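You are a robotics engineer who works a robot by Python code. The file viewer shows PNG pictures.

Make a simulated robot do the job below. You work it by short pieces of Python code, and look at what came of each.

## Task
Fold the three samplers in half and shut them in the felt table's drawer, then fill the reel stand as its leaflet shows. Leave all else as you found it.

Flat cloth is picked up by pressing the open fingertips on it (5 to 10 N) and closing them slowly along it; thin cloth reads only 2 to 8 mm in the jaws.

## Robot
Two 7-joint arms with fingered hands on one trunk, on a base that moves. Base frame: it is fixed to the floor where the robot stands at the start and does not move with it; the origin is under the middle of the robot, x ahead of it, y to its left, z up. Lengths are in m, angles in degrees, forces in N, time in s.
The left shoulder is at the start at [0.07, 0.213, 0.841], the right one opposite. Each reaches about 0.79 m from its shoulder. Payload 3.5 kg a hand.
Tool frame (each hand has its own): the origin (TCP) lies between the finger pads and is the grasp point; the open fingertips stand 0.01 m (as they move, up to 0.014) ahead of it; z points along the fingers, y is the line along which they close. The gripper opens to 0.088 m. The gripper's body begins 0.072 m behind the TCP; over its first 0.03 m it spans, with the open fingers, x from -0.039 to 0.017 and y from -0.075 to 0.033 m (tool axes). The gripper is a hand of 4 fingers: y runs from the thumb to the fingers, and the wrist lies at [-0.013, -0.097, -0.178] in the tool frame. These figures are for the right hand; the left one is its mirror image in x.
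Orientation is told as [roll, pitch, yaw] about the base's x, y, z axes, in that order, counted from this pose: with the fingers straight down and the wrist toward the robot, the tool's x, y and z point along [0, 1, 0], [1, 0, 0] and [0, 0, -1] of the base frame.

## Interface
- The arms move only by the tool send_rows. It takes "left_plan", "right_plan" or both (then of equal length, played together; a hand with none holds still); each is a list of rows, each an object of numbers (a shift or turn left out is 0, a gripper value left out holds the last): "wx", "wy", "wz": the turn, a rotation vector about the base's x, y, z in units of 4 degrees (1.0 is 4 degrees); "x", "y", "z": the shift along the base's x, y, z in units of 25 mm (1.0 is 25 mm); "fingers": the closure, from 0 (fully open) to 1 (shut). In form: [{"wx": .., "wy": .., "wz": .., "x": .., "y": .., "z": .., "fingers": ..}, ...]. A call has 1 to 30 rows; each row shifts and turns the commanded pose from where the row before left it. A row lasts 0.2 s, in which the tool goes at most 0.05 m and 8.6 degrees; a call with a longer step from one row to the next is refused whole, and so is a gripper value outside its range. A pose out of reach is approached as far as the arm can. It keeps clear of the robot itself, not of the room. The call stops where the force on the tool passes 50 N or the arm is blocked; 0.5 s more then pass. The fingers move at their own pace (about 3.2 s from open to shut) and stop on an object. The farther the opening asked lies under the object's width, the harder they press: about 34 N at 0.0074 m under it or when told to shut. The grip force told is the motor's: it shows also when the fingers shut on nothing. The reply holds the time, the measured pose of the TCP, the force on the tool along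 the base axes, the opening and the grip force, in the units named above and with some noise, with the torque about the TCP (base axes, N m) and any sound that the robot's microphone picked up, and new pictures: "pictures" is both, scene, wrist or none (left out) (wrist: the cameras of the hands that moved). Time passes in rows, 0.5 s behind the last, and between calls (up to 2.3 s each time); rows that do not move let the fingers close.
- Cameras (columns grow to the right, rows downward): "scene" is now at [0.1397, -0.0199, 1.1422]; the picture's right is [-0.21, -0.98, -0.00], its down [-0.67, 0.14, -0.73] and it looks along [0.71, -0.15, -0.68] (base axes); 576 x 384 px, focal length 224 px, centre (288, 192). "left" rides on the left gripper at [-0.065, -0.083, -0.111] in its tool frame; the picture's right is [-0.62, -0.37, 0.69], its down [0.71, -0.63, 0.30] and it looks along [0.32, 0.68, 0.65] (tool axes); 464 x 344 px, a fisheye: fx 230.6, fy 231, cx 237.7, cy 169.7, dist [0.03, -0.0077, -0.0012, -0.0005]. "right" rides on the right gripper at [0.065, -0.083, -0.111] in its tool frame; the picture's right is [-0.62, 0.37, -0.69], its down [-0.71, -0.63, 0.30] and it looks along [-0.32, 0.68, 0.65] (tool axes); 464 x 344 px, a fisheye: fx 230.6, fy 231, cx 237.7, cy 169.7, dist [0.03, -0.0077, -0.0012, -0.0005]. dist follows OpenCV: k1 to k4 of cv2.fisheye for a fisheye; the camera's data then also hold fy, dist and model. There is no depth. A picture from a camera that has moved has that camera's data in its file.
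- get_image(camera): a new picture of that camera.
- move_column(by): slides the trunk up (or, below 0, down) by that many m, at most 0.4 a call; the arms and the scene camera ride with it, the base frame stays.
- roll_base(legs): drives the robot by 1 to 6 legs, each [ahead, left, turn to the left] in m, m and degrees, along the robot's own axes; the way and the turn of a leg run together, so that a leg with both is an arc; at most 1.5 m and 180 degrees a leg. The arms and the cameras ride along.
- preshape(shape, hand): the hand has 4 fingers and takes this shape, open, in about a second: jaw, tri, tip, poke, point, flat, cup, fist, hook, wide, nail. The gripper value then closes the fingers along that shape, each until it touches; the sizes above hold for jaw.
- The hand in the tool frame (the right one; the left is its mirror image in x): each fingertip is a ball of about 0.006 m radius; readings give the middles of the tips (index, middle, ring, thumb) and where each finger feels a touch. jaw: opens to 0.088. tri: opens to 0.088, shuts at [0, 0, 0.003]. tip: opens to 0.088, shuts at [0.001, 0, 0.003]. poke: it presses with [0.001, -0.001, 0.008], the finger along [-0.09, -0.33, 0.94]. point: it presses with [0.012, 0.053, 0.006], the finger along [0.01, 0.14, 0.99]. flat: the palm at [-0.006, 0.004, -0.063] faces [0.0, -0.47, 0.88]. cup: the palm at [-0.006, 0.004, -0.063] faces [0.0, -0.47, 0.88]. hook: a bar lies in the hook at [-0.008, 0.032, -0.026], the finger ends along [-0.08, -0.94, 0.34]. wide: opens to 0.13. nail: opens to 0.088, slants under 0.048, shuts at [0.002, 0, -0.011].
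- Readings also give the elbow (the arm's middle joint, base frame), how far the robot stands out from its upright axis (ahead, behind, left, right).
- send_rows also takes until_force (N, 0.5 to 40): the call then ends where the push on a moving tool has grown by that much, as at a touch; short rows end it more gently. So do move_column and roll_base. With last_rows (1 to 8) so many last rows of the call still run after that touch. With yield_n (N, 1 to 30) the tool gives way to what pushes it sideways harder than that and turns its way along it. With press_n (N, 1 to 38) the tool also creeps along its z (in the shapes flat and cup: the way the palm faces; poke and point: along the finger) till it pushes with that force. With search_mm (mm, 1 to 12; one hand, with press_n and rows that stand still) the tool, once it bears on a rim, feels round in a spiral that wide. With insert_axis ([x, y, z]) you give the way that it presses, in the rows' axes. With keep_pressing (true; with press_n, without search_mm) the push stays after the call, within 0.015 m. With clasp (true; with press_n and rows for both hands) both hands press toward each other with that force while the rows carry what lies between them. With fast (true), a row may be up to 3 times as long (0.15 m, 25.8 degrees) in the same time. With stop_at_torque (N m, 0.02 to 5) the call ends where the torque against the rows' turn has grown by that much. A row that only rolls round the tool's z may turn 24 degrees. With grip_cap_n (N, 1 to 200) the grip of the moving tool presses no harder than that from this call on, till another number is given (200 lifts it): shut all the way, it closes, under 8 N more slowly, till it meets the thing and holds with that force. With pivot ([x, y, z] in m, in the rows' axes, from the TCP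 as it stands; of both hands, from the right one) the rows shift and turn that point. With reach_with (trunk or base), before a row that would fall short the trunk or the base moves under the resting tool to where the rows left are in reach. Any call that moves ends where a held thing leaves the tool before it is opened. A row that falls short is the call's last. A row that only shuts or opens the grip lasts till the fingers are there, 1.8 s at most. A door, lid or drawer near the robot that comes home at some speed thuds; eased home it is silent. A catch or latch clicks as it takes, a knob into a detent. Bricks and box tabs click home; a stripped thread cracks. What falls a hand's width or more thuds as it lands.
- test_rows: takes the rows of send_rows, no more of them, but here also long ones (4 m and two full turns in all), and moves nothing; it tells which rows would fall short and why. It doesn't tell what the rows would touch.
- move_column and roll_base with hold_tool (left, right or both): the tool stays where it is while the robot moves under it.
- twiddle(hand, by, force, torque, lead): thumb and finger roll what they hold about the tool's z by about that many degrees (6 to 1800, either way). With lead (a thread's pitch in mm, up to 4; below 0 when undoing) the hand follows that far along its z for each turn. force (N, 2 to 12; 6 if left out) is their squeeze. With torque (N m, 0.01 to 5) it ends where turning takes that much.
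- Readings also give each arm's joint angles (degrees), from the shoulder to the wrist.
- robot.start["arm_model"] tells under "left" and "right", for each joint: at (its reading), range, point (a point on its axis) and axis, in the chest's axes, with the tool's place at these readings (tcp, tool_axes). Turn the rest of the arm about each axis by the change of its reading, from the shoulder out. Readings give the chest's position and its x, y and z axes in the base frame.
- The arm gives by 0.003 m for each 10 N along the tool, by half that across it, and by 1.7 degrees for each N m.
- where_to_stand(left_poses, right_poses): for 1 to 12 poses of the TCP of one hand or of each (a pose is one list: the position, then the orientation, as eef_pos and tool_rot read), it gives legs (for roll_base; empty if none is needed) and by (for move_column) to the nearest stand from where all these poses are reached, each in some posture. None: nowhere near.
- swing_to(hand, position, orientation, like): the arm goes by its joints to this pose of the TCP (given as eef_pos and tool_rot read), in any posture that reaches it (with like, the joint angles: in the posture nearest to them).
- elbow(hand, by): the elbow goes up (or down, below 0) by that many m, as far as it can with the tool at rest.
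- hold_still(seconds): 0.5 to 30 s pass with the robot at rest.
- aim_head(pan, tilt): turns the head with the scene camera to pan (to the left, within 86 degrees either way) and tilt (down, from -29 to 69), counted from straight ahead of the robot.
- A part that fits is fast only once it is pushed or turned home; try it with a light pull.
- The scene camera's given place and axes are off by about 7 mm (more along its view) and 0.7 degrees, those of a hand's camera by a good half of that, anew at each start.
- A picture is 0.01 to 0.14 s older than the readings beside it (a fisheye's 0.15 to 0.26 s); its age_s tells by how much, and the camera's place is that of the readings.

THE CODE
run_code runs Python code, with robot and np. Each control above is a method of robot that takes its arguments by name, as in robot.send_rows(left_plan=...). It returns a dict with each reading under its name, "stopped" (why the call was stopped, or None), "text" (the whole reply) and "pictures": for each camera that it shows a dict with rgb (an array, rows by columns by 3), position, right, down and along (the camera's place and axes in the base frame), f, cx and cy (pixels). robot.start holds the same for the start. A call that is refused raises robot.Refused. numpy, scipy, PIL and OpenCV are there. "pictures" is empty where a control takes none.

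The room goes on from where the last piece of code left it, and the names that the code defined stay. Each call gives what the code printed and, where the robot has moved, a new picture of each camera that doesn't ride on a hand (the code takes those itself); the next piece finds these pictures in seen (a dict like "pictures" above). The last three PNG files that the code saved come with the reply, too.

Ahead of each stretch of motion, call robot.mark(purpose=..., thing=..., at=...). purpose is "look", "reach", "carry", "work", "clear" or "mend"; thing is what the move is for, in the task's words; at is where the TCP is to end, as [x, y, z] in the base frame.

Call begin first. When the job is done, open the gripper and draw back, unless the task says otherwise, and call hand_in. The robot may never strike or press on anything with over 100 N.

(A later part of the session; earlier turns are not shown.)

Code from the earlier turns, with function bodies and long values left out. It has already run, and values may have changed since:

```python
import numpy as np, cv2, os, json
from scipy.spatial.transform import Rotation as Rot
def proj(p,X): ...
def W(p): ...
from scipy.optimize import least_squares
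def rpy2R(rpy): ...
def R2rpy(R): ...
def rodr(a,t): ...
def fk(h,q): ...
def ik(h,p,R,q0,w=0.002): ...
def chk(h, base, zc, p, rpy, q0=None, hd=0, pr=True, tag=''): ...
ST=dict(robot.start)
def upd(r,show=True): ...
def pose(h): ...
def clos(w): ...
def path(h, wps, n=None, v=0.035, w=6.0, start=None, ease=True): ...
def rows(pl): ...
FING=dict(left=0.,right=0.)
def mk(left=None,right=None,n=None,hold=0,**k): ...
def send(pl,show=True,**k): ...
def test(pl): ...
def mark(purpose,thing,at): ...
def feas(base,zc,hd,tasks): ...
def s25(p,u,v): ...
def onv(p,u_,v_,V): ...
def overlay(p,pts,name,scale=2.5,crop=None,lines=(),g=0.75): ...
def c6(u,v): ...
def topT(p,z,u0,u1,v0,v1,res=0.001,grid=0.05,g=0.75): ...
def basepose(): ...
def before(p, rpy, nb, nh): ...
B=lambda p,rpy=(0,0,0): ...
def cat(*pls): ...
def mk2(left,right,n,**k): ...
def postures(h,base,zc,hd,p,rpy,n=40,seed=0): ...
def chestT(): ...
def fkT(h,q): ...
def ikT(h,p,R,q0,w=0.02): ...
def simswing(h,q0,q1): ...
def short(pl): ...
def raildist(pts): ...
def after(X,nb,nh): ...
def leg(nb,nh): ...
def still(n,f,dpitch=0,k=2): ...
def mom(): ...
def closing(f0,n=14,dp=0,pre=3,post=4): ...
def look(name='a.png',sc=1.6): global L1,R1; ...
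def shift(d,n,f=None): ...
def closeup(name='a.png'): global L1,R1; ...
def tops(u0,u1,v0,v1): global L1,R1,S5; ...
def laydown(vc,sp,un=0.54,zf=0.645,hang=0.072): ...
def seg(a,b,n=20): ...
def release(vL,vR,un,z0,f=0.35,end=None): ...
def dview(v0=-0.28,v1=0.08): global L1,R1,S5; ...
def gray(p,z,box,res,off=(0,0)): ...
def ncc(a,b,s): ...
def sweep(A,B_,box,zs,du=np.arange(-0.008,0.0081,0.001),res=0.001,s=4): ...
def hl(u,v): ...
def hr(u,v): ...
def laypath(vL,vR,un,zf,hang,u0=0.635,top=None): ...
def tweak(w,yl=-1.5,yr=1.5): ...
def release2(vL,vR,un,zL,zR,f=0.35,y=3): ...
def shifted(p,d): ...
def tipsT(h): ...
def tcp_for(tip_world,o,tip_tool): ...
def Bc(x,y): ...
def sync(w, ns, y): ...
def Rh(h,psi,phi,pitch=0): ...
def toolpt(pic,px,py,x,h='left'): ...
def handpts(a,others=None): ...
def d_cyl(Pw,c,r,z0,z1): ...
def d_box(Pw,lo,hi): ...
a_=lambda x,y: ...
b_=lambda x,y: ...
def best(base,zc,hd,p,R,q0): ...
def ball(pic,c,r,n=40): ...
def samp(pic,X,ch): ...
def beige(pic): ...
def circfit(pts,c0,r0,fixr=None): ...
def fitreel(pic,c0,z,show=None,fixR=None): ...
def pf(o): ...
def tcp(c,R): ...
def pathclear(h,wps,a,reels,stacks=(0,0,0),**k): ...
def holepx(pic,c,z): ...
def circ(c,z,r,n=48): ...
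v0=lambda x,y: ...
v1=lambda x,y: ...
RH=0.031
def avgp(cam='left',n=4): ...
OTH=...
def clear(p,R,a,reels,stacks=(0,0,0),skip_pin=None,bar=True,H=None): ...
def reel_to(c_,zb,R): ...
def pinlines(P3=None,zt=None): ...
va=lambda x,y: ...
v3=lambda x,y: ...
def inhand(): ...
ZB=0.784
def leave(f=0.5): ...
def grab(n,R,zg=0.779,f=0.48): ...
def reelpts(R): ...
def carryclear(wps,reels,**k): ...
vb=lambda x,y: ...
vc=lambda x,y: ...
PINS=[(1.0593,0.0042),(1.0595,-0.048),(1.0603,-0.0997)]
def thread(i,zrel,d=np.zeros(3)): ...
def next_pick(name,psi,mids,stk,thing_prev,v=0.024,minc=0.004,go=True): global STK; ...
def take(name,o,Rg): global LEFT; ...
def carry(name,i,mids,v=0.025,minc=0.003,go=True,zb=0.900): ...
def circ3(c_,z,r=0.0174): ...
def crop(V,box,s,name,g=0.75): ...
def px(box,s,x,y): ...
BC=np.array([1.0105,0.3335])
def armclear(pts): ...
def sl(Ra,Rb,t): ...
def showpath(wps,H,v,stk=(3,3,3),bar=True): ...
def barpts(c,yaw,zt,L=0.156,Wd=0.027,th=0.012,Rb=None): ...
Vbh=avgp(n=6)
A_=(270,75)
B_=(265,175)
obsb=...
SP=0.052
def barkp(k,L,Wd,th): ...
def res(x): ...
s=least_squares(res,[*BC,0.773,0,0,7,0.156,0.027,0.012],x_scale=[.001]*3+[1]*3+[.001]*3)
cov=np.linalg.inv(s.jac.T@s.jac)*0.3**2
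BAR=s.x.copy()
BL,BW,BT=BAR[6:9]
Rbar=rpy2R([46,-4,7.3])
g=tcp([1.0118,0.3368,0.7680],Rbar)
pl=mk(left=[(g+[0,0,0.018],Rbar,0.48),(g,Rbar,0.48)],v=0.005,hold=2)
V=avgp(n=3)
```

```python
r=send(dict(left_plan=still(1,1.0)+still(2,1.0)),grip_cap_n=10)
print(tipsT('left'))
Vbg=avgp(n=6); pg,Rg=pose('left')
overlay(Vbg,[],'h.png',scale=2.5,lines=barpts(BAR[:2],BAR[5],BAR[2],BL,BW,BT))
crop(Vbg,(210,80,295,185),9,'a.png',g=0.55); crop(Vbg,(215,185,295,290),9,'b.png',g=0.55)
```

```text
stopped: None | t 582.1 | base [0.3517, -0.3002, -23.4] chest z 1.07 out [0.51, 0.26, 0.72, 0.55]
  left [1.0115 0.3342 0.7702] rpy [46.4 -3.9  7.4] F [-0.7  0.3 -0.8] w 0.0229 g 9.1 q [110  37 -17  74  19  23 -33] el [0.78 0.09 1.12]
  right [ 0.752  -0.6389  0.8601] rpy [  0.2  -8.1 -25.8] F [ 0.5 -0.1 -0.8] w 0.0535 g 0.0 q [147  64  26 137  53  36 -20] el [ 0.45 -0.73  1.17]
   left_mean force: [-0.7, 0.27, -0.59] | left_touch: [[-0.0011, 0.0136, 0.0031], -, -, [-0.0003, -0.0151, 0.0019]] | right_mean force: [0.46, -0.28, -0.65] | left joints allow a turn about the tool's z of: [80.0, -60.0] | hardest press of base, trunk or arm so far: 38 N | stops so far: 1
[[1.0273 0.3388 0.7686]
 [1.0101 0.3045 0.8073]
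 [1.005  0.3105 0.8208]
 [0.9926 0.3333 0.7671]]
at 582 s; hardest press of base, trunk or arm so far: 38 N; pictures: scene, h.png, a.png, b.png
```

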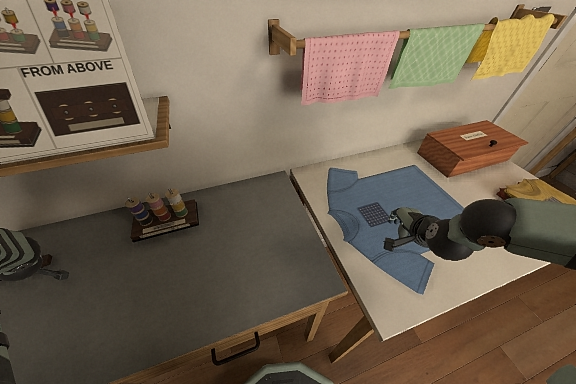

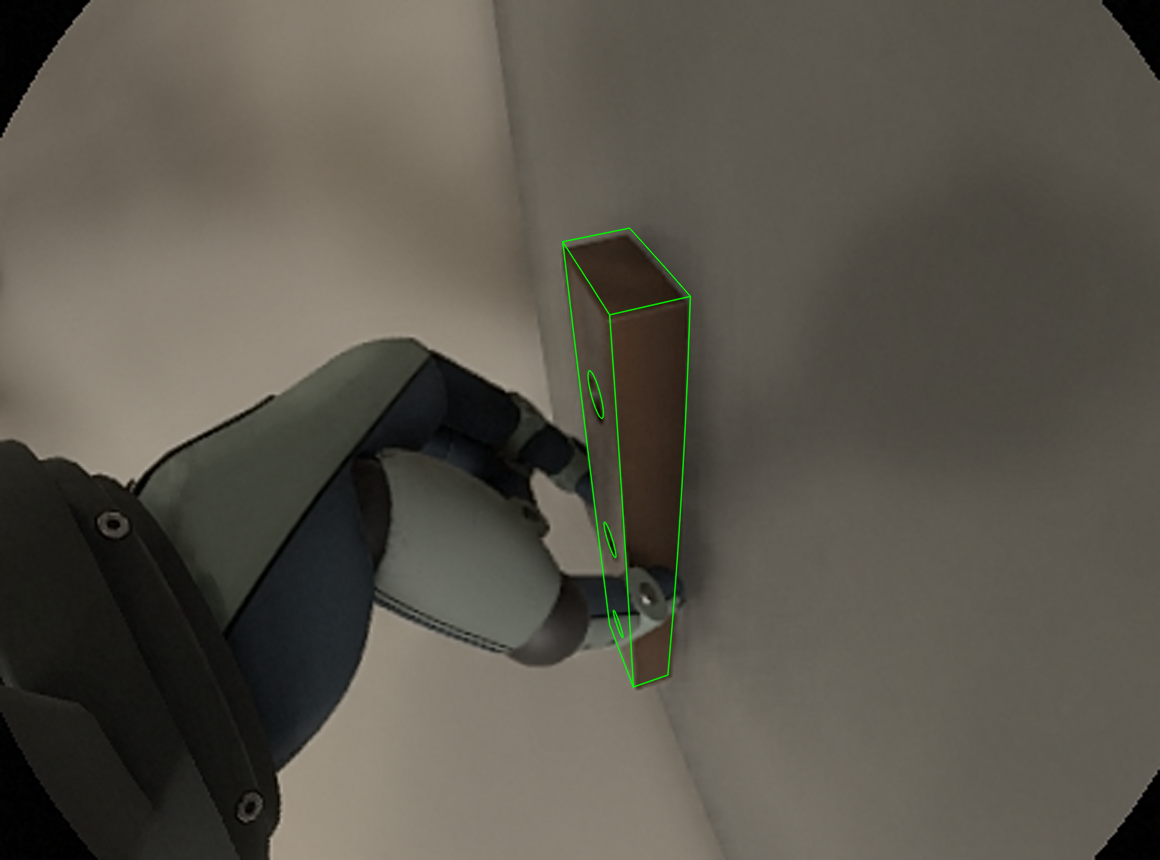

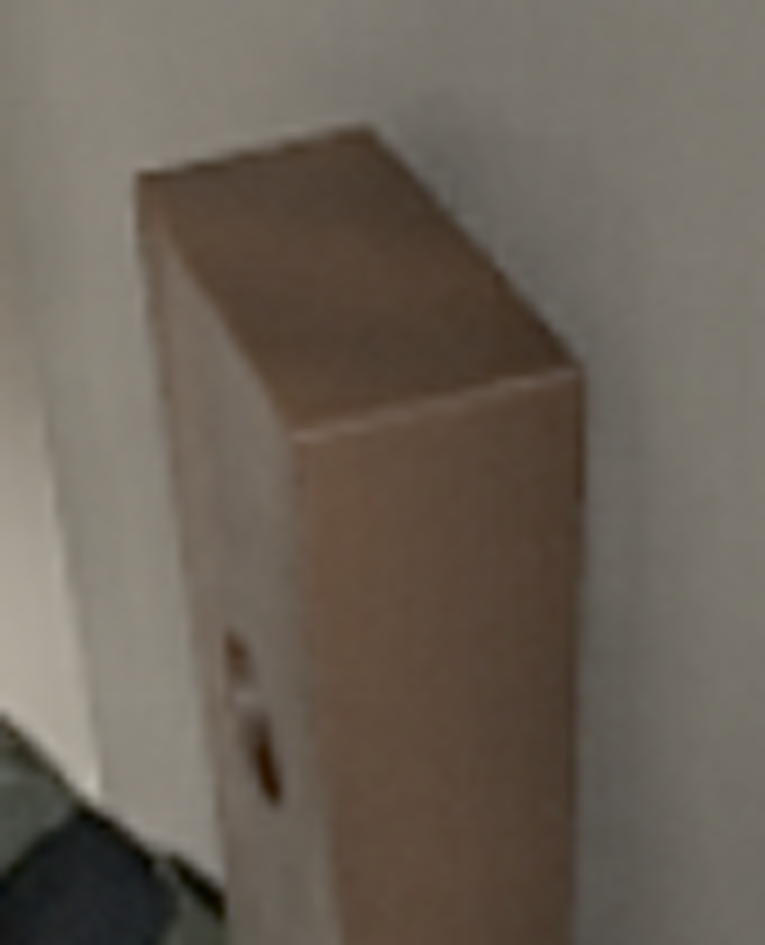

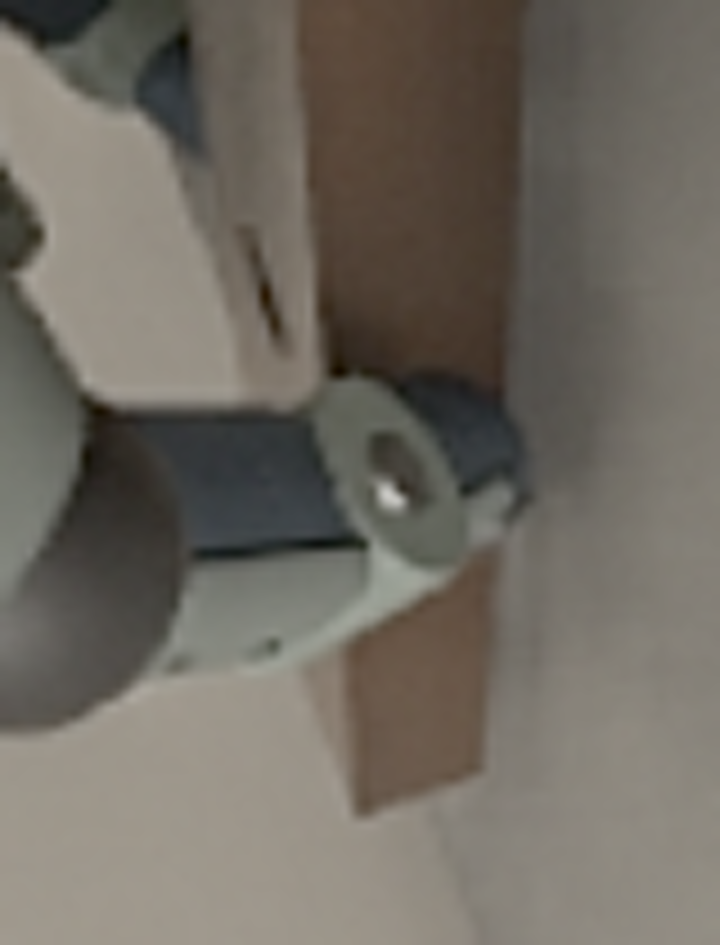

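```python
A_=(210,80);B_=(215,185)
obsg=[('nbt',px(A_,9,137,176)),('nbb',px(A_,9,369,124)),('nft',px(A_,9,298,439)),('nfb',px(A_,9,584,368)),('h3',px(A_,9,252,716)),('h2',px(B_,9,265,292)),('fft',px(B_,9,360,818)),('ffb',px(B_,9,484,770))]
def fitbar(V,obs,x0,free=False,tilt=(0,0),st=0.7):
    def res(x):
        Rb=Rot.from_euler('xyz',x[3:6],degrees=True).as_matrix(); dims=x[6:9] if free else (BL,BW,BT)
        return np.r_[np.concatenate([proj(V,W(Rb@barkp(k,*dims)+x[:3]))-q for k,q in obs]),(x[3]-tilt[0])/st*0.3,(x[4]-tilt[1])/st*0.3,(x[6:9]-[BL,BW,BT])/0.0007*0.3]
    s=least_squares(res,x0,x_scale=[.001]*3+[1]*3+[.001]*3); cov=np.linalg.inv(s.jac.T@s.jac)*0.3**2
    print(np.round(s.x,4),'\n +-',np.round(np.sqrt(np.diag(cov)),4),np.round(s.fun[:-5],1)); return s.x
x1=fitbar(Vbg,obsg,BAR); x2=fitbar(Vbg,obsg,BAR,free=True)
tp=tipsT('left'); print('tips mid',(tp[0]+tp[3])/2,'yaw',np.degrees(np.arctan2(*(tp[0]-tp[3])[[1,0]])))
print(pg+Rg@np.array([-0.0011,0.0136,0.0031]),pg+Rg@np.array([-0.0003,-0.0151,0.0019]))
```

```text
[ 1.0116  0.339   0.7727 -0.5019  0.0211  7.8112  0.1597  0.0278  0.0136] 
 +- [0.0002 0.0003 0.0001 0.0807 0.2529 0.1244 0.0007 0.0007 0.0007] [-0.5  0.   0.1  0.1 -0.1 -0.2  0.   0.   0.3  0.3  0.4 -0.2 -0.1 -0.2 -0.2  0.3]
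[ 1.0115  0.3387  0.7728 -0.4983  0.0267  7.8272  0.1594  0.0278  0.0136] 
 +- [0.0005 0.0007 0.0002 0.0894 0.26   0.173  0.0005 0.0003 0.0002] [-0.5  0.   0.1  0.1 -0.  -0.2  0.1  0.1  0.3  0.1  0.4 -0.2 -0.1 -0.2 -0.2  0.3]
tips mid [1.0099 0.3361 0.7679] yaw 8.977260975741302
[1.0249 0.3374 0.7682] [0.9965 0.3334 0.7676]
at 582 s; hardest press of base, trunk or arm so far: 38 N; pictures: none, as the robot has not moved
```

```python
xb=x1; Rb0=Rot.from_euler('xyz',xb[3:6],degrees=True).as_matrix()
BT_P=Rg.T@(xb[:3]-pg); BT_R=Rg.T@Rb0
def barH():
    a=[[su*(BW/2-0.006),sv,-BT/2] for su in(-1,1) for sv in np.linspace(-BL/2+0.006,BL/2-0.006,14)]
    return np.c_[np.array(a)@BT_R.T+BT_P,np.full(len(a),0.0075)]
def barpose(p,R): return p+R@BT_P,R@BT_R
def bar_to(c,zb,R): return np.array([c[0],c[1],zb+BT])-R@BT_P
Rq=Rot.from_euler('y',-2,degrees=True).as_matrix()@Rot.from_euler('z',0.3-xb[5],degrees=True).as_matrix()@Rg
print(R2rpy(Rq),Rot.from_matrix(Rq@BT_R).as_euler('xyz',degrees=True))
pre=bar_to((1.012,-0.03),0.876,Rq); hovq=bar_to(PINS[1],0.899,Rq); print(pre,hovq)
wps=[(pg+[0,0,0.03],Rg,1.0),(np.array([1.003,0.22,0.84]),sl(Rg,Rq,0.4),1.0),(np.array([1.003,0.06,0.872]),sl(Rg,Rq,0.9),1.0),(pre,Rq,1.0)]
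HB=np.r_[handpts(0.0195,OTH),barH()]
showpath(wps+[(bar_to((1.03,-0.043),0.897,Rq),Rq,1.0),(hovq,Rq,1.0)],HB,0.028,bar=False)
pl=mk(left=wps,v=0.026,hold=2); print(len(pl['left_plan']),short(pl)[0])
print(short(mk(left=wps+[(hovq,Rq,1.0)],v=0.03)))
```

```text
[46.4025 -5.9    -0.0714] [-0.5124 -1.9789  0.3002]
[ 1.0113 -0.0348  0.8871] [ 1.0588 -0.0528  0.9101]
[1.011 0.334 0.781] [46. -4.  7.] 0.069 lwall tab 0.007 | m 59 arm 0.096 [111.  37. -18.  74.  18.  22. -34.]
[1.011 0.334 0.799] [46. -4.  7.] 0.069 lwall tab 0.025 | m 55 arm 0.087 [115.  36. -21.  76.  18.  21. -34.]
[1.011 0.328 0.81 ] [46. -4.  7.] 0.075 lwall tab 0.037 | m 53 arm 0.082 [117.  34. -23.  78.  18.  21. -34.]
[1.009 0.31  0.819] [46. -4.  6.] 0.094 lwall tab 0.046 | m 49 arm 0.079 [121.  33. -22.  83.  20.  23. -33.]
[1.007 0.284 0.827] [46. -4.  6.] 0.109 shelf tab 0.053 | m 47 arm 0.077 [123.  31. -20.  88.  23.  25. -32.]
[1.004 0.255 0.832] [46. -4.  5.] 0.106 stand tab 0.059 | m 45 arm 0.076 [125.  28. -17.  93.  28.  26. -30.]
[1.003 0.228 0.838] [46. -5.  5.] 0.099 stand tab 0.064 | m 43 arm 0.075 [127.  26. -14.  96.  32.  27. -27.]
[1.003 0.205 0.844] [46. -5.  4.] 0.094 stand tab 0.070 | m 42 arm 0.073 [128.  24. -12.  99.  35.  27. -25.]
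[1.003 0.183 0.849] [46. -5.  4.] 0.080 stand tab 0.075 | m 42 arm 0.072 [128.  22.  -9. 101.  39.  27. -23.]
[1.003 0.16  0.854] [46. -5.  3.] 0.069 stand tab 0.080 | m 41 arm 0.071 [129.  21.  -6. 102.  43.  27. -20.]
[1.003 0.138 0.858] [46. -5.  2.] 0.053 stack0 tab 0.084 | m 38 arm 0.070 [129.  19.  -3. 104.  46.  26. -18.]
[1.003 0.115 0.862] [46. -5.  2.] 0.036 stack0 tab 0.089 | m 35 arm 0.069 [129.  16.  -0. 105.  49.  25. -15.]
[1.003 0.092 0.866] [46. -6.  1.] 0.024 stack0 tab 0.093 | m 35 arm 0.069 [129.  12.   0. 106.  49.  23. -11.]
[1.003 0.069 0.87 ] [46. -6.  1.] 0.021 stack0 tab 0.097 | m 32 arm 0.068 [129.   9.   3. 106.  52.  21.  -9.]
[1.003 0.046 0.874] [46. -6.  1.] 0.013 stack0 tab 0.100 | m 30 arm 0.067 [129.   7.   5. 106.  54.  19.  -7.]
[1.004 0.02  0.877] [46. -6.  0.] 0.009 stack0 tab 0.103 | m 27 arm 0.066 [128.   4.   8. 104.  57.  16.  -6.]
[ 1.006 -0.005  0.88 ] [46. -6.  0.] 0.011 stack0 tab 0.106 | m 24 arm 0.064 [128.   1.  11. 103.  59.  13.  -5.]
[ 1.009 -0.026  0.884] [46. -6.  0.] 0.011 stack1 tab 0.110 | m 22 arm 0.060 [127.  -1.  13. 100.  61.  11.  -5.]
[ 1.015 -0.04   0.893] [46. -6. -0.] 0.010 stack1 tab 0.119 | m 21 arm 0.051 [128.  -2.  15.  98.  62.   8.  -7.]
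[ 1.031 -0.048  0.908] [46. -6. -0.] 0.007 pin1 tab 0.135 | m 21 arm 0.030 [128.  -2.  15.  93.  62.   6. -11.]
[ 1.048 -0.052  0.91 ] [46. -6. -0.] 0.004 pin0 tab 0.136 | m 21 arm 0.017 [126.  -2.  16.  87.  62.   5. -15.]
[ 1.059 -0.053  0.91 ] [46. -6. -0.] 0.005 pin0 tab 0.136 | m 22 arm 0.010 [124.  -1.  15.  84.  61.   4. -17.]
22 0
(0, 'every row is in reach\nleft fingertips at the last pose, as now bent (base frame): [[1.05, -0.233, 0.909], [1.022, -0.26, 0.947], [1.019, -0.254, 0.961], [1.016, -0.228, 0.907]]')
at 582 s; hardest press of base, trunk or arm so far: 38 N; pictures: scene
```

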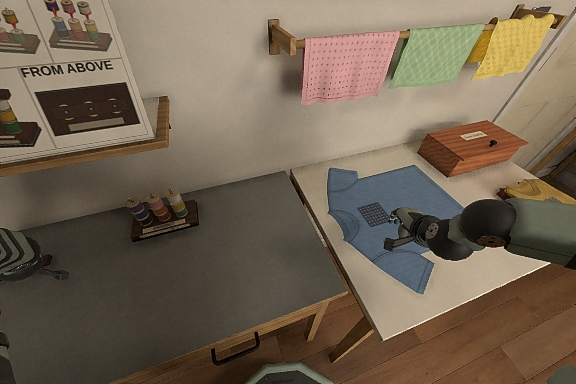

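```python
pre=bar_to((1.006,-0.03),0.877,Rq)
wps=[(pg+[0,0,0.03],Rg,1.0),(np.array([1.0,0.22,0.84]),sl(Rg,Rq,0.4),1.0),(np.array([0.996,0.06,0.872]),sl(Rg,Rq,0.9),1.0),(pre,Rq,1.0)]
pl=mk(left=wps,v=0.026,hold=2); assert short(pl)[0]==0
mark('carry','top bar onto the three pins',bar_to(PINS[1],0.878,Rq))
r=send(pl)
V1=avgp(n=6); p1,R1=pose('left'); c_,Rb_=barpose(p1,R1)
def standlines(P3=None,zt=0.8925,dz=0):
    P3=P3 or PINS
    return [np.linspace([*c,0.877+dz],[*c,zt+dz],3) for c in P3]+[circ3(c,ZB+dz+RH*k,0.0175) for c in P3 for k in (0,3)]
overlay(V1,[],'h.png',scale=2.5,lines=barpts(c_[:2],0,c_[2],BL,BW,BT,Rb=Rb_)+standlines())
```

```text
stopped: stopped in row 6 (left hand): the held thing left the tool; the commanded pose is now the measured one | t 583.6 | base [0.3517, -0.3002, -23.4] chest z 1.07 out [0.52, 0.26, 0.66, 0.55]
  left [1.0047 0.2796 0.8273] rpy [46.2 -4.2  5.5] F [-0.8 -0.1 -0.8] w 0.0066 g 0.0 q [125  30 -20  91  24  26 -32] el [0.77 0.06 1.19]
  right [ 0.752  -0.6394  0.8598] rpy [  0.2  -8.  -25.8] F [ 0.4 -0.2 -1.1] w 0.0535 g 0.1 q [147  64  26 137  53  36 -20] el [ 0.45 -0.73  1.17]
   left joints allow a turn about the tool's z of: [110.0, -80.0] | hardest press of base, trunk or arm so far: 38 N | stops so far: 1
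at 584 s; hardest press of base, trunk or arm so far: 38 N; pictures: scene, h.png
```

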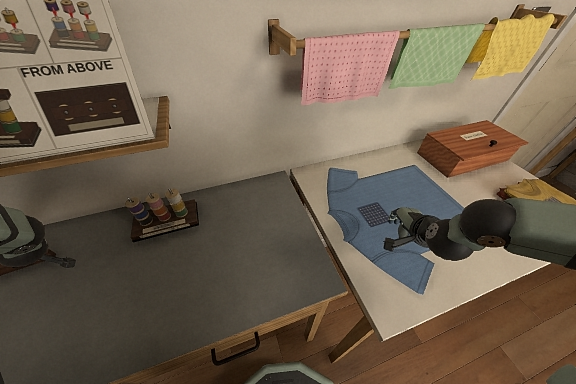

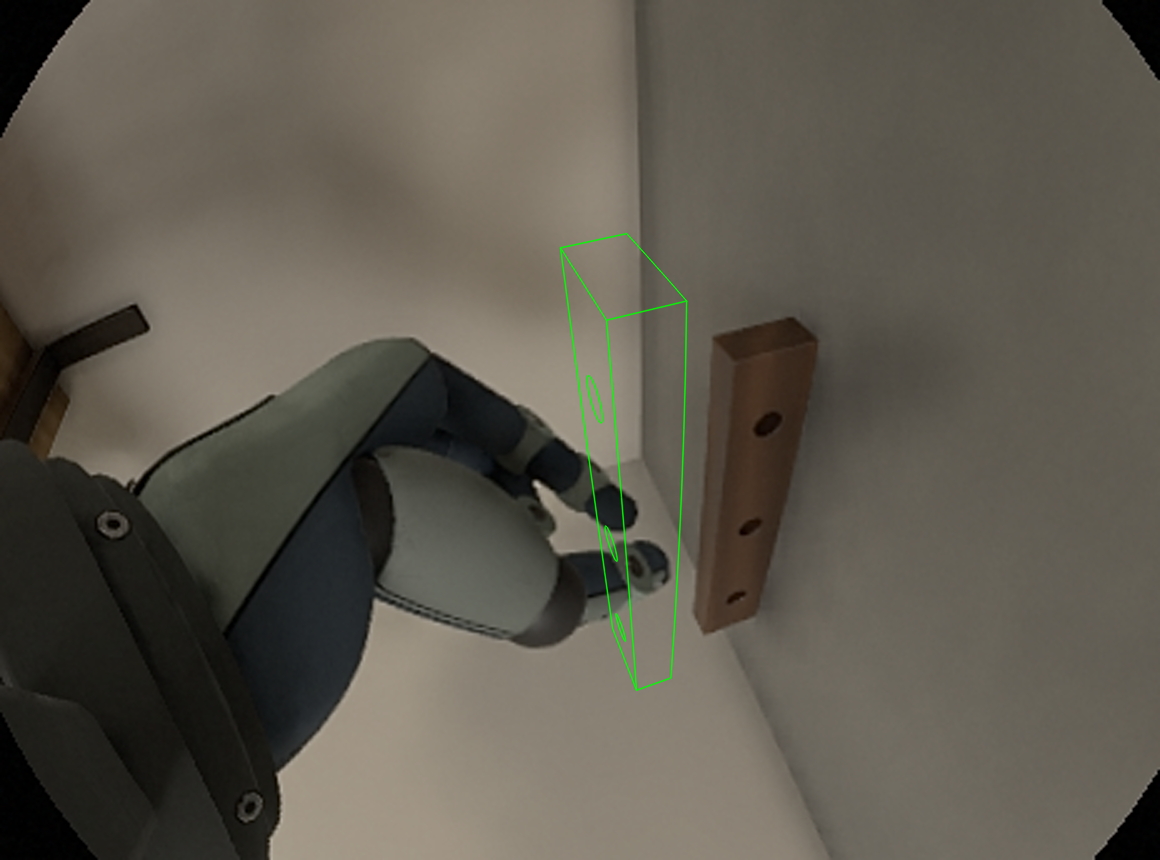

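```python
FING['left']=1.0
crop(V1,(268,115,340,265),7,'a.png',g=0.55)
print(ST['left_fingertips'],ST['left_grip_width'])
```

```text
[[-0.0014, 0.0074, 0.003], [0.008, -0.0028, -0.04], [0.0208, -0.0057, -0.0476], [-0.0002, -0.0096, 0.0023]] 0.0066
at 584 s; hardest press of base, trunk or arm so far: 38 N; pictures: a.png
```

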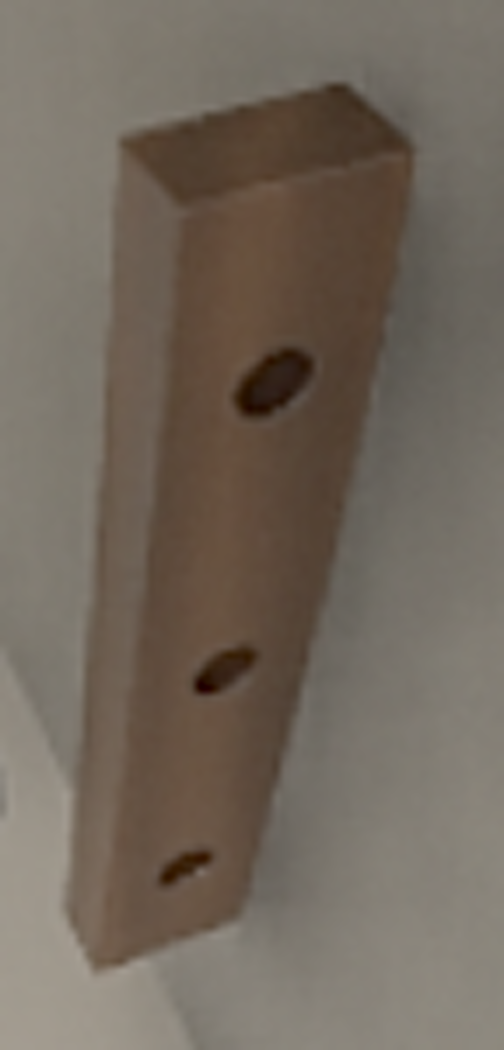

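```python
A_=(268,115)
obse=[(k,px(A_,7,*q)) for k,q in dict(nbt=(183,210),nft=(415,150),nbb=(120,141),nfb=(343,82),h3=(274,381),h2=(225,670),h1=(186,867),fbt=(97,971),fft=(243,917),fbb=(66,910)).items()]
RE=Rot.from_euler('y',-90,degrees=True).as_matrix()
def res(x):
    Rb=Rot.from_euler('xyz',x[3:6],degrees=True).as_matrix()@RE
    return np.r_[np.concatenate([proj(V1,W(Rb@barkp(k,BL,BW,BT)+x[:3]))-q for k,q in obse]),x[3]/0.7*0.3,x[4]/0.7*0.3]
s=least_squares(res,[1.0,0.33,0.774,0,0,7],x_scale=[.001]*3+[1]*3); print(np.round(s.x,4),np.round(s.fun,1))
XE=s.x
print('bottom z',XE[2]-BW/2)
```

```text
[ 1.0193  0.3333  0.7704 -0.4618 -0.2375  7.4833] [-0.1  0.1 -0.1 -0.1 -0.  -0.4  0.1  0.2  0.   0.3  0.1 -0.2  0.2 -0.3  0.   0.3 -0.3  0.  -0.  -0.  -0.2 -0.1]
bottom z 0.7565115843104671
at 584 s; hardest press of base, trunk or arm so far: 38 N; pictures: none, as the robot has not moved
```

```python
yawE=XE[5]; nE=np.array([np.cos(np.radians(yawE)),np.sin(np.radians(yawE)),0]); cE=XE[:3]+nE*BT/2
Rbar=rpy2R([46,-1,yawE]); f=0.45
a=lambda s_,z: tcp([*(cE+nE*s_)[:2],z],Rbar)
p,R=pose('left')
wps=[(a(-0.010,0.815)+[0,-0.012,0],Rbar,f),(a(-0.011,0.80),Rbar,f),(a(-0.011,0.781),Rbar,f)]
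mark('mend','top bar, standing on edge',a(-0.031,0.781))
pl=mk(left=wps,v=0.008,hold=0)
for row in pl['left_plan']: row['fingers']=f
print(len(pl['left_plan']),short(pl)[0])
pl['left_plan']+=still(2,f)
r=send(pl,until_force=3)
print(tipsT('left'),[(t-cE)@nE for t in tipsT('left')])
V=avgp(n=3)
overlay(V,[],'h.png',scale=2.5,lines=barpts(XE[:2],0,XE[2],BL,BW,BT,Rb=Rot.from_euler('xyz',XE[3:6],degrees=True).as_matrix()@RE))
```

```text
13 0
stopped: None | t 587.7 | base [0.3517, -0.3002, -23.4] chest z 1.07 out [0.52, 0.26, 0.72, 0.55]
  left [1.0154 0.3309 0.7836] rpy [46.3 -1.1  7.5] F [-0.8  0.4 -0.7] w 0.0468 g 0.1 q [113  36 -19  74  19  18 -34] el [0.78 0.08 1.13]
  right [ 0.752  -0.639   0.8601] rpy [  0.2  -8.1 -25.8] F [-0.  -0.3 -0.9] w 0.0535 g 0.0 q [147  64  26 137  53  36 -20] el [ 0.45 -0.73  1.17]
   left_mean force: [-0.73, 0.45, -0.67] | right_mean force: [0.25, -0.36, -0.74] | left joints allow a turn about the tool's z of: [70.0, -60.0] | hardest press of base, trunk or arm so far: 38 N | stops so far: 1
[[1.0449 0.3369 0.7817]
 [1.015  0.3073 0.817 ]
 [1.0115 0.3102 0.8314]
 [0.9846 0.3283 0.7821]] [np.float64(0.01896981166635268), np.float64(-0.014487081362601352), np.float64(-0.017668309423786967), np.float64(-0.041947951476118156)]
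at 588 s; hardest press of base, trunk or arm so far: 38 N; pictures: scene, h.png
```

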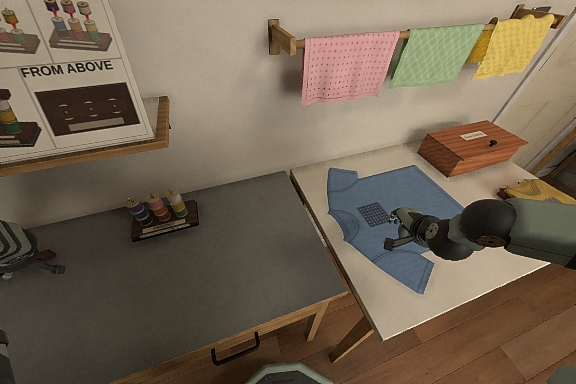

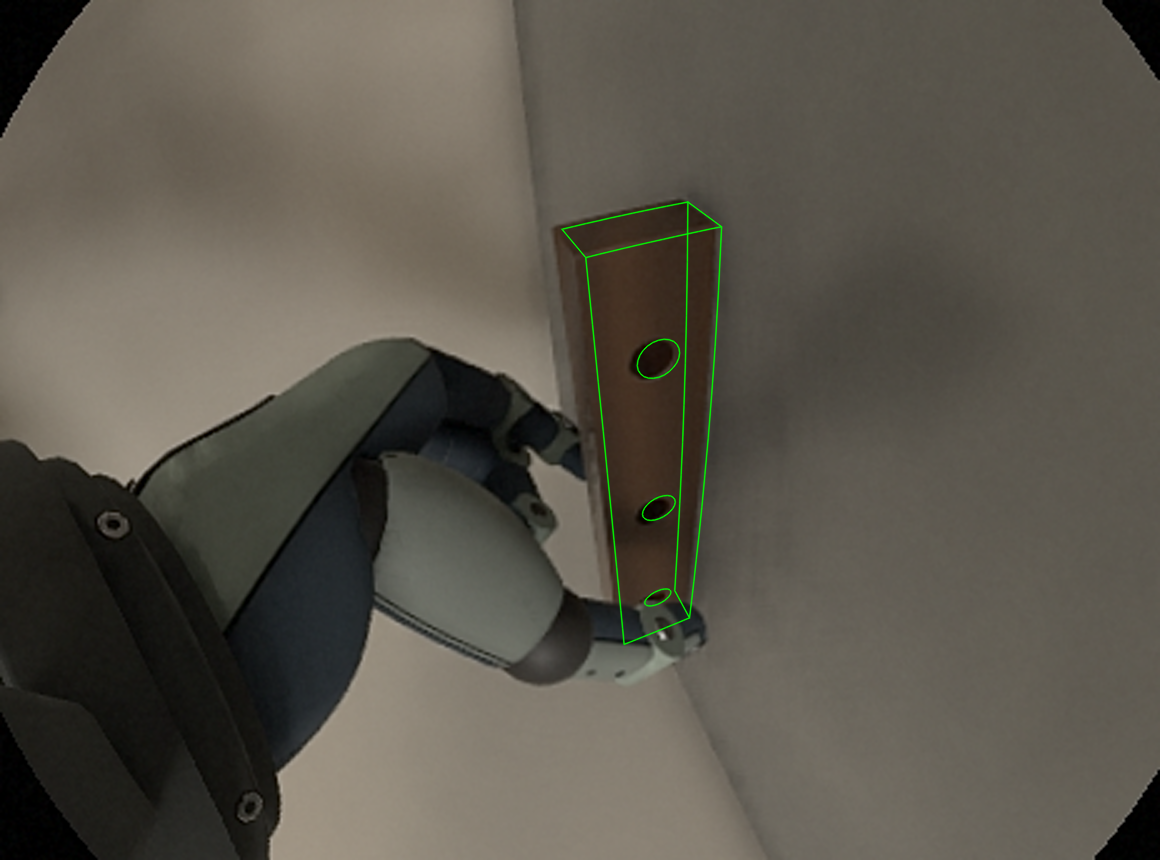

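```python
r=send(dict(left_plan=shift(-nE*0.021,6,f)+still(3,f)),until_force=4)
V2=avgp(n=6)
cF=cE-nE*(BT/2+BW/2)
overlay(V2,[],'h.png',scale=2.5,lines=barpts(cF[:2],yawE,0.7575+BT,BL,BW,BT))
crop(V2,(230,70,330,180),8,'a.png',g=0.55); crop(V2,(235,170,315,280),8,'b.png',g=0.55)
```

```text
stopped: None | t 589.7 | base [0.3517, -0.3002, -23.4] chest z 1.07 out [0.5, 0.26, 0.71, 0.55]
  left [0.9944 0.3275 0.7834] rpy [45.8 -0.8  7.5] F [-0.7  0.3 -0.7] w 0.047 g 0.0 q [116  36 -21  80  18  22 -34] el [0.77 0.08 1.15]
  right [ 0.7521 -0.639   0.86  ] rpy [  0.2  -8.1 -25.8] F [ 0.2 -0.2 -1. ] w 0.0535 g 0.0 q [147  64  26 137  53  36 -20] el [ 0.45 -0.73  1.17]
   left_mean force: [-0.65, 0.31, -0.63] | right_mean force: [0.26, -0.39, -0.76] | left joints allow a turn about the tool's z of: [90.0, -70.0] | hardest press of base, trunk or arm so far: 38 N | stops so far: 1
at 590 s; hardest press of base, trunk or arm so far: 38 N; pictures: scene, h.png, a.png, b.png
```

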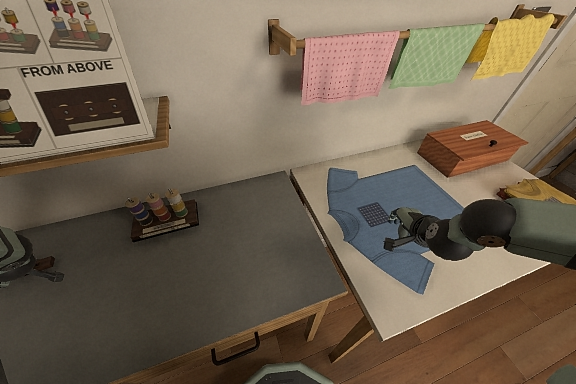

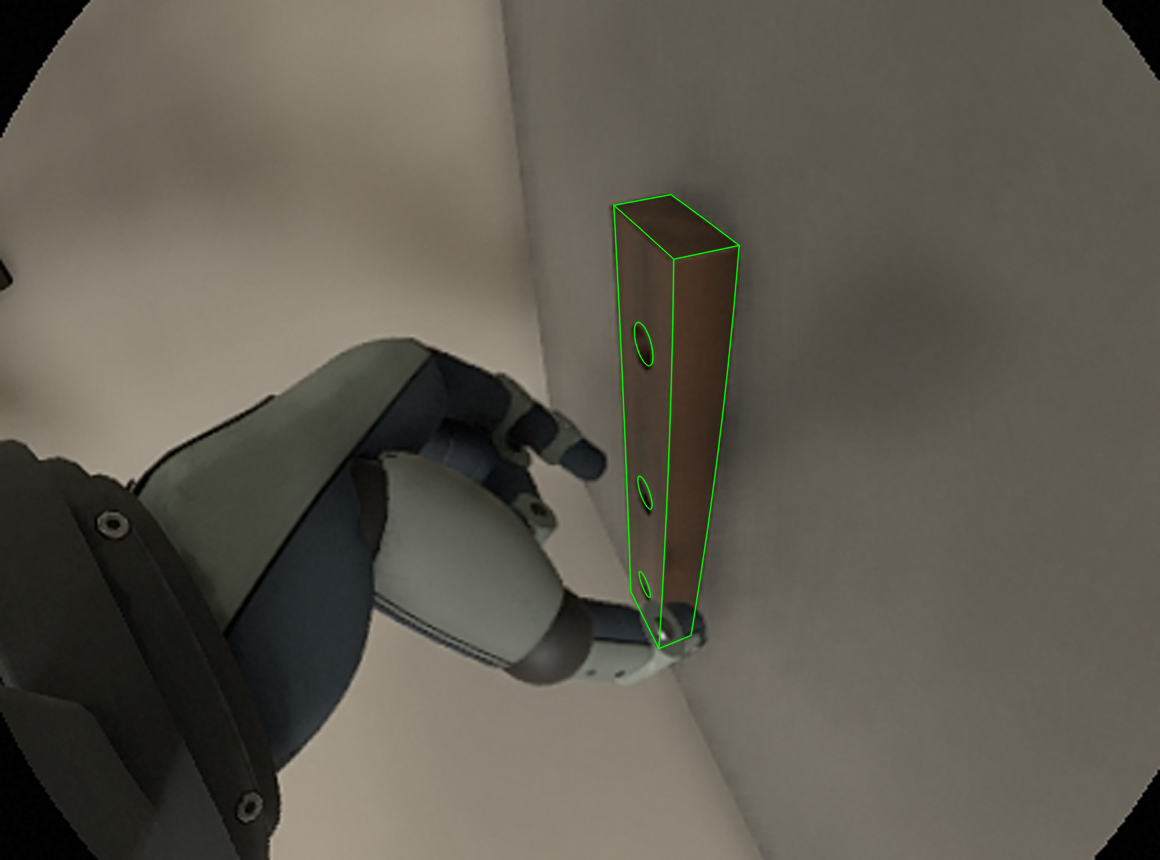

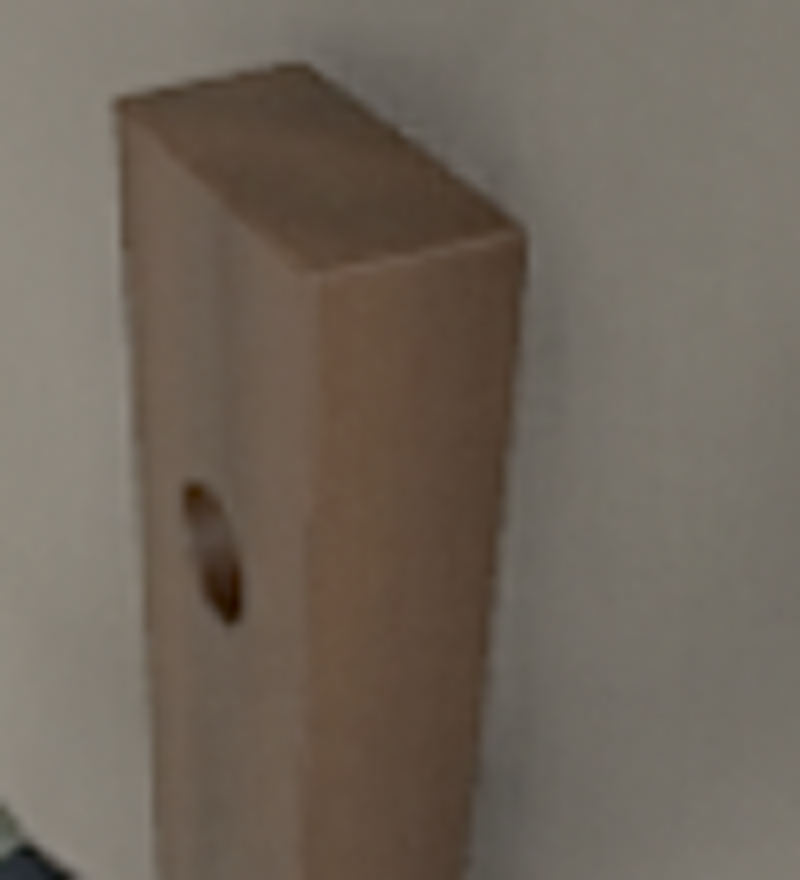

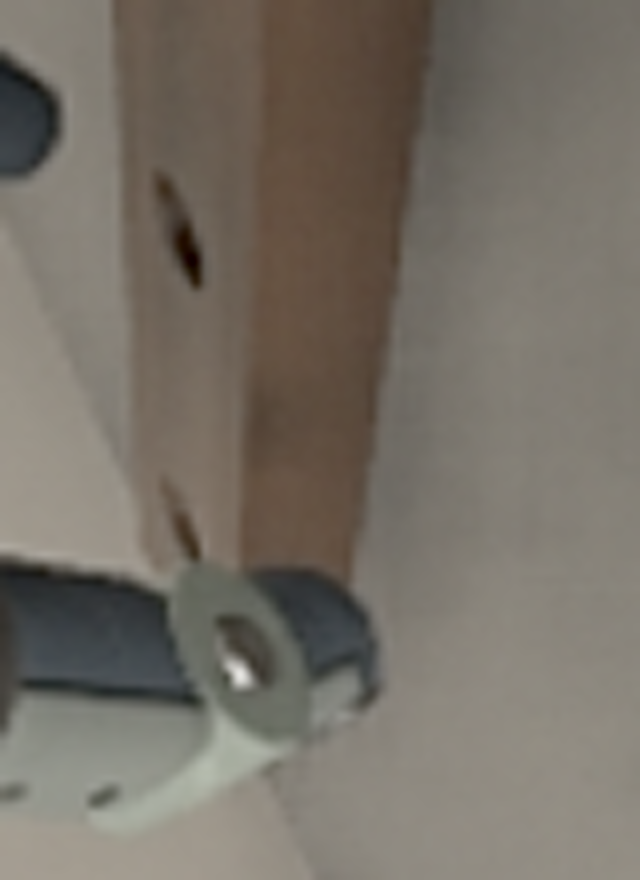

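```python
A_=(230,70);B_=(235,170)
obs2=[('nbt',px(A_,8,116,101)),('nbb',px(A_,8,302,61)),('nft',px(A_,8,314,277)),('nfb',px(A_,8,528,230)),('h3',px(A_,8,212,553)),('h2',px(B_,8,180,231)),('h1',px(B_,8,181,522))]
x3=fitbar(V2,obs2,np.r_[cF[:2],0.771,0,0,yawE,BL,BW,BT],tilt=(-0.45,-0.2),st=0.3)
Rbar=rpy2R([46,-1,x3[5]-0.8]); cg=x3[:2]+nE[:2]*0.001
g1=tcp([*cg,0.7765],Rbar); g2=tcp([*cg,0.7675],Rbar)
mark('mend','top bar of the reel stand',g2)
pl=mk(left=[(g1,Rbar,f),(g2,Rbar,f)],v=0.005,ease=False)
pl['left_plan']+=shift([0,0,-0.0048],6,f)+still(2,f)
print(len(pl['left_plan']))
r=send(pl,until_force=2.0)
print(tipsT('left'),ST['left_fingertips'],r.get('left_touch'))
```

```text
[ 1.0036  0.3302  0.7724 -0.2156 -0.2962  7.2571  0.1597  0.0278  0.0136] 
 +- [0.0002 0.0003 0.0002 0.117  0.2203 0.1555 0.0007 0.0007 0.0007] [-0.1 -0.3  0.   0.2 -0.1  0.1 -0.   0.1  0.2 -0.1  0.  -0.   0.   0. ]
13
stopped: stopped in row 11 (left hand): the force on the tool changed by as much as was asked; the commanded pose now lies on the row's line, as far along as the tool got | t 592.4 | base [0.3517, -0.3002, -23.4] chest z 1.07 out [0.51, 0.26, 0.71, 0.55]
  left [1.0053 0.3281 0.768 ] rpy [46.1 -1.1  6.4] F [-0.8  0.6  0.1] w 0.0476 g 0.0 q [112  36 -19  76  17  21 -34] el [0.78 0.08 1.13]
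  right [ 0.752 -0.639  0.86 ] rpy [  0.2  -8.1 -25.8] F [ 0.2 -0.3 -0.7] w 0.0535 g 0.0 q [147  64  26 137  53  36 -20] el [ 0.45 -0.73  1.17]
   left_touch: [-, -, -, [-0.0028, -0.033, 0.0101]] | left joints allow a turn about the tool's z of: [80.0, -60.0] | hardest press of base, trunk or arm so far: 38 N | stops so far: 1
[[1.0349 0.3336 0.7661]
 [1.0045 0.3046 0.8014]
 [1.001  0.3076 0.8159]
 [0.9745 0.3262 0.7665]] [[-0.0003, 0.03, 0.0032], [0.008, -0.0028, -0.04], [0.0208, -0.0057, -0.0476], [0.0004, -0.0309, 0.0017]] [None, None, None, [-0.0028, -0.033, 0.0101]]
at 592 s; hardest press of base, trunk or arm so far: 38 N; pictures: scene
```

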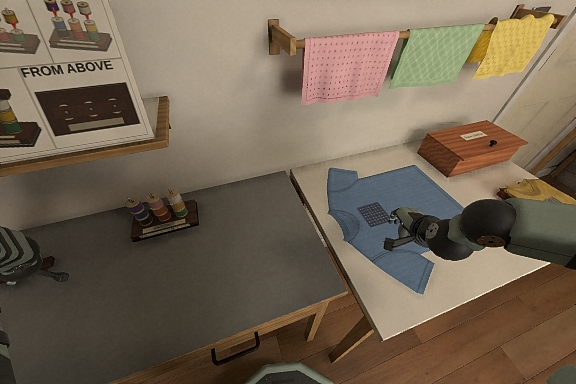

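```python
mark('mend','top bar of the reel stand',pose('left')[0])
r=send(dict(left_plan=shift([0,0,-0.0008],1,f)+still(1,1.0)+still(4,1.0)),grip_cap_n=6)
def touchT(r):
    p,R=pose('left'); return [None if t is None else np.round(p+R@np.array(t),4) for t in (r.get('left_touch') or [])]
print(tipsT('left'),ST['left_fingertips'],touchT(r))
Vbg=avgp(n=6); pg,Rg=pose('left')
crop(Vbg,(210,70,300,185),8,'a.png',g=0.55); crop(Vbg,(215,175,300,290),8,'b.png',g=0.55)
```

```text
stopped: None | t 595.2 | base [0.3517, -0.3002, -23.4] chest z 1.0701 out [0.51, 0.26, 0.71, 0.55]
  left [1.0048 0.3276 0.7676] rpy [46.2 -1.2  6.4] F [-1.1  0.5  1.4] w 0.0241 g 4.8 q [111  36 -19  76  17  22 -34] el [0.78 0.08 1.13]
  right [ 0.7518 -0.6392  0.86  ] rpy [  0.3  -8.1 -25.8] F [ 0.3 -0.5 -0.7] w 0.0535 g 0.1 q [147  64  26 137  53  36 -20] el [ 0.45 -0.73  1.17]
   left_mean force: [-0.95, 0.32, 1.07] | left_touch: [[-0.0008, 0.0131, 0.0055], -, -, [-0.0013, -0.0195, 0.0035]] | right_mean force: [0.27, -0.35, -0.77] | left joints allow a turn about the tool's z of: [80.0, -60.0] | hardest press of base, trunk or arm so far: 38 N | stops so far: 1
[[1.0193 0.3314 0.7659]
 [1.0045 0.2993 0.8051]
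 [1.002  0.3035 0.8181]
 [0.9832 0.327  0.767 ]] [[0.0, 0.0148, 0.0029], [0.0077, -0.0027, -0.0463], [0.0201, -0.0044, -0.0521], [0.0011, -0.0215, 0.0014]] [array([1.0175, 0.3325, 0.7635]), None, None, array([0.9853, 0.3271, 0.7638])]
at 595 s; hardest press of base, trunk or arm so far: 38 N; pictures: scene, a.png, b.png
```

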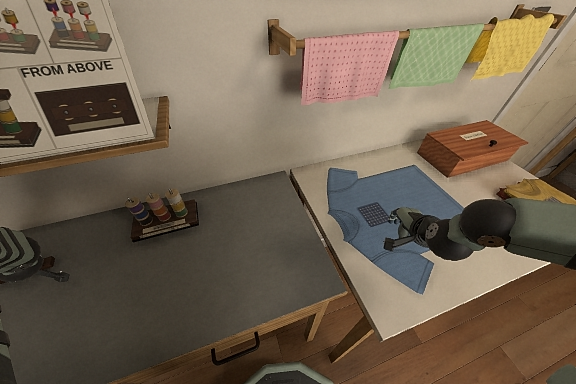

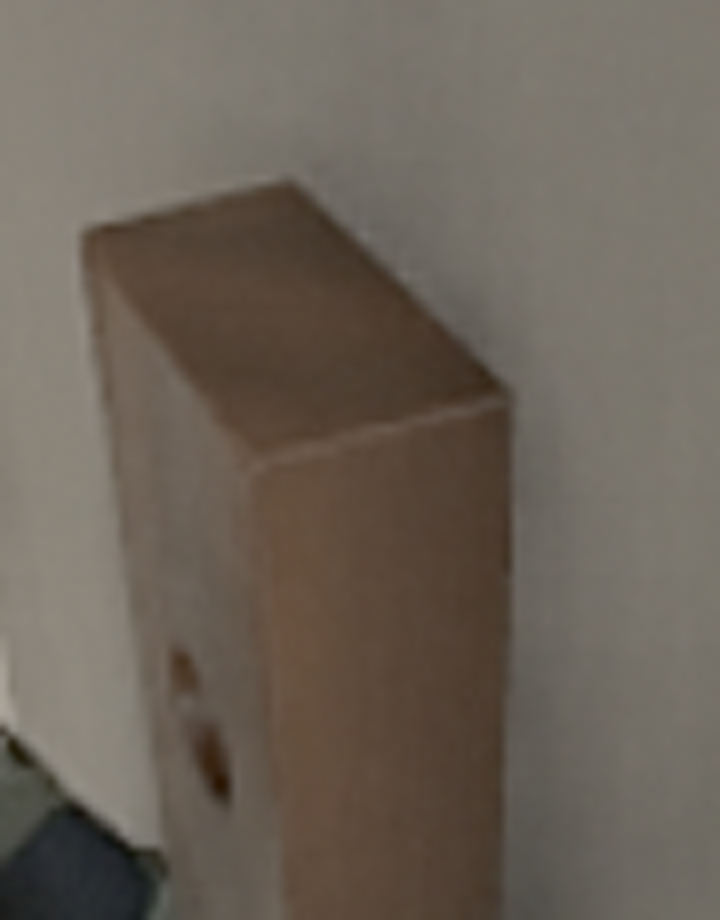

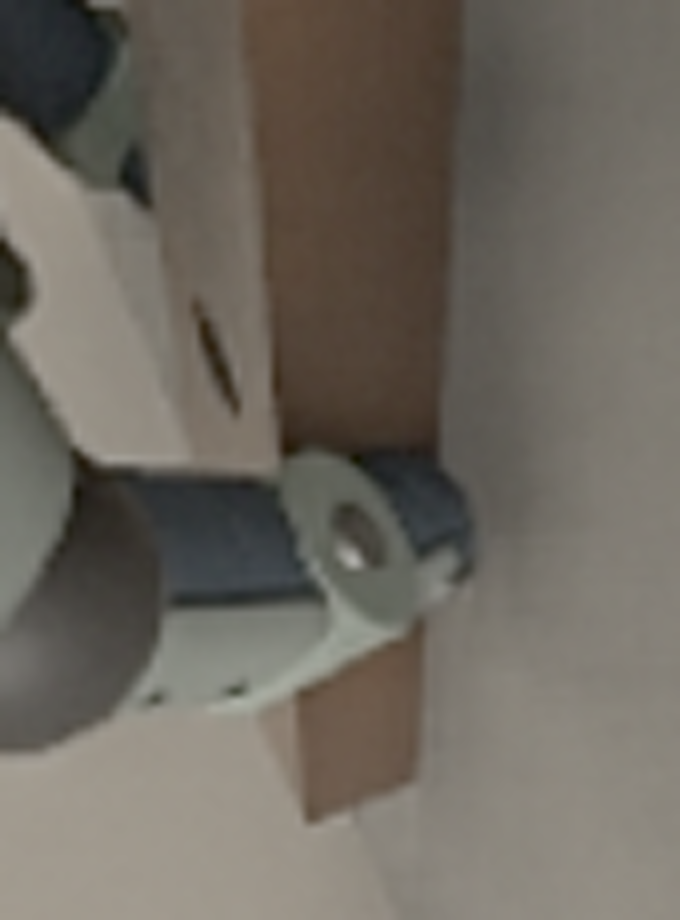

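```python
A_=(210,70);B_=(215,175)
obsg=[('nbt',px(A_,8,82,234)),('nbb',px(A_,8,291,178)),('nft',px(A_,8,253,468)),('nfb',px(A_,8,514,396)),('h3',px(A_,8,201,724)),('h2',px(B_,8,217,356)),('fft',px(B_,8,309,826)),('ffb',px(B_,8,417,781))]
xb=fitbar(Vbg,obsg,x3,tilt=(-0.45,-0.1),st=0.4)
Rb0=Rot.from_euler('xyz',xb[3:6],degrees=True).as_matrix(); BT_P=Rg.T@(xb[:3]-pg); BT_R=Rg.T@Rb0
r=send(dict(left_plan=shift([0,0,0.007],3,1.0)+still(3,1.0)))
print(tipsT('left'),ST['left_fingertips'],touchT(r))
def showbar(name='h.png',extra=(),scale=4,cr=(190,70,330,300)):
    V=avgp(n=5); p,R=pose('left'); c_,Rb_=barpose(p,R)
    overlay(V,[],name,scale=scale,crop=cr,lines=barpts(c_[:2],0,c_[2],BL,BW,BT,Rb=Rb_)+list(extra),g=0.6); return V
V3=showbar()
```

```text
[ 1.0028  0.3299  0.7725 -0.4448 -0.3642  6.6817  0.1597  0.0278  0.0136] 
 +- [0.0002 0.0002 0.0001 0.079  0.2206 0.1175 0.0007 0.0007 0.0007] [-0.4 -0.3  0.4  0.3 -0.  -0.3 -0.2 -0.   0.2  0.5  0.2  0.1 -0.1 -0.2 -0.  -0.1]
stopped: None | t 597.1 | base [0.3517, -0.3002, -23.4] chest z 1.07 out [0.51, 0.26, 0.71, 0.55]
  left [1.0055 0.3282 0.7738] rpy [46.1 -1.2  6.3] F [-0.8  0.3 -1.3] w 0.0233 g 3.3 q [113  36 -20  77  17  21 -34] el [0.78 0.08 1.14]
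  right [ 0.752  -0.6389  0.8601] rpy [  0.2  -8.1 -25.8] F [ 0.4 -0.3 -0.7] w 0.0535 g 0.0 q [147  64  26 137  53  36 -20] el [ 0.45 -0.73  1.17]
   left_mean force: [-0.66, 0.36, -1.1] | left_touch: [[-0.0002, 0.011, 0.0028], -, -, [-0.0002, -0.0173, 0.0024]] | right_mean force: [0.25, -0.29, -0.78] | left joints allow a turn about the tool's z of: [80.0, -60.0] | hardest press of base, trunk or arm so far: 38 N | stops so far: 1
[[1.0207 0.3321 0.7708]
 [1.0055 0.2998 0.8112]
 [1.0027 0.3041 0.8243]
 [0.9827 0.3269 0.772 ]] [[-0.0008, 0.0155, 0.0039], [0.0074, -0.0024, -0.0463], [0.0201, -0.0044, -0.0521], [-0.0001, -0.0228, 0.0018]] [array([1.0163, 0.3313, 0.7719]), None, None, array([0.9882, 0.3278, 0.7716])]
at 597 s; hardest press of base, trunk or arm so far: 38 N; pictures: scene, h.png
```

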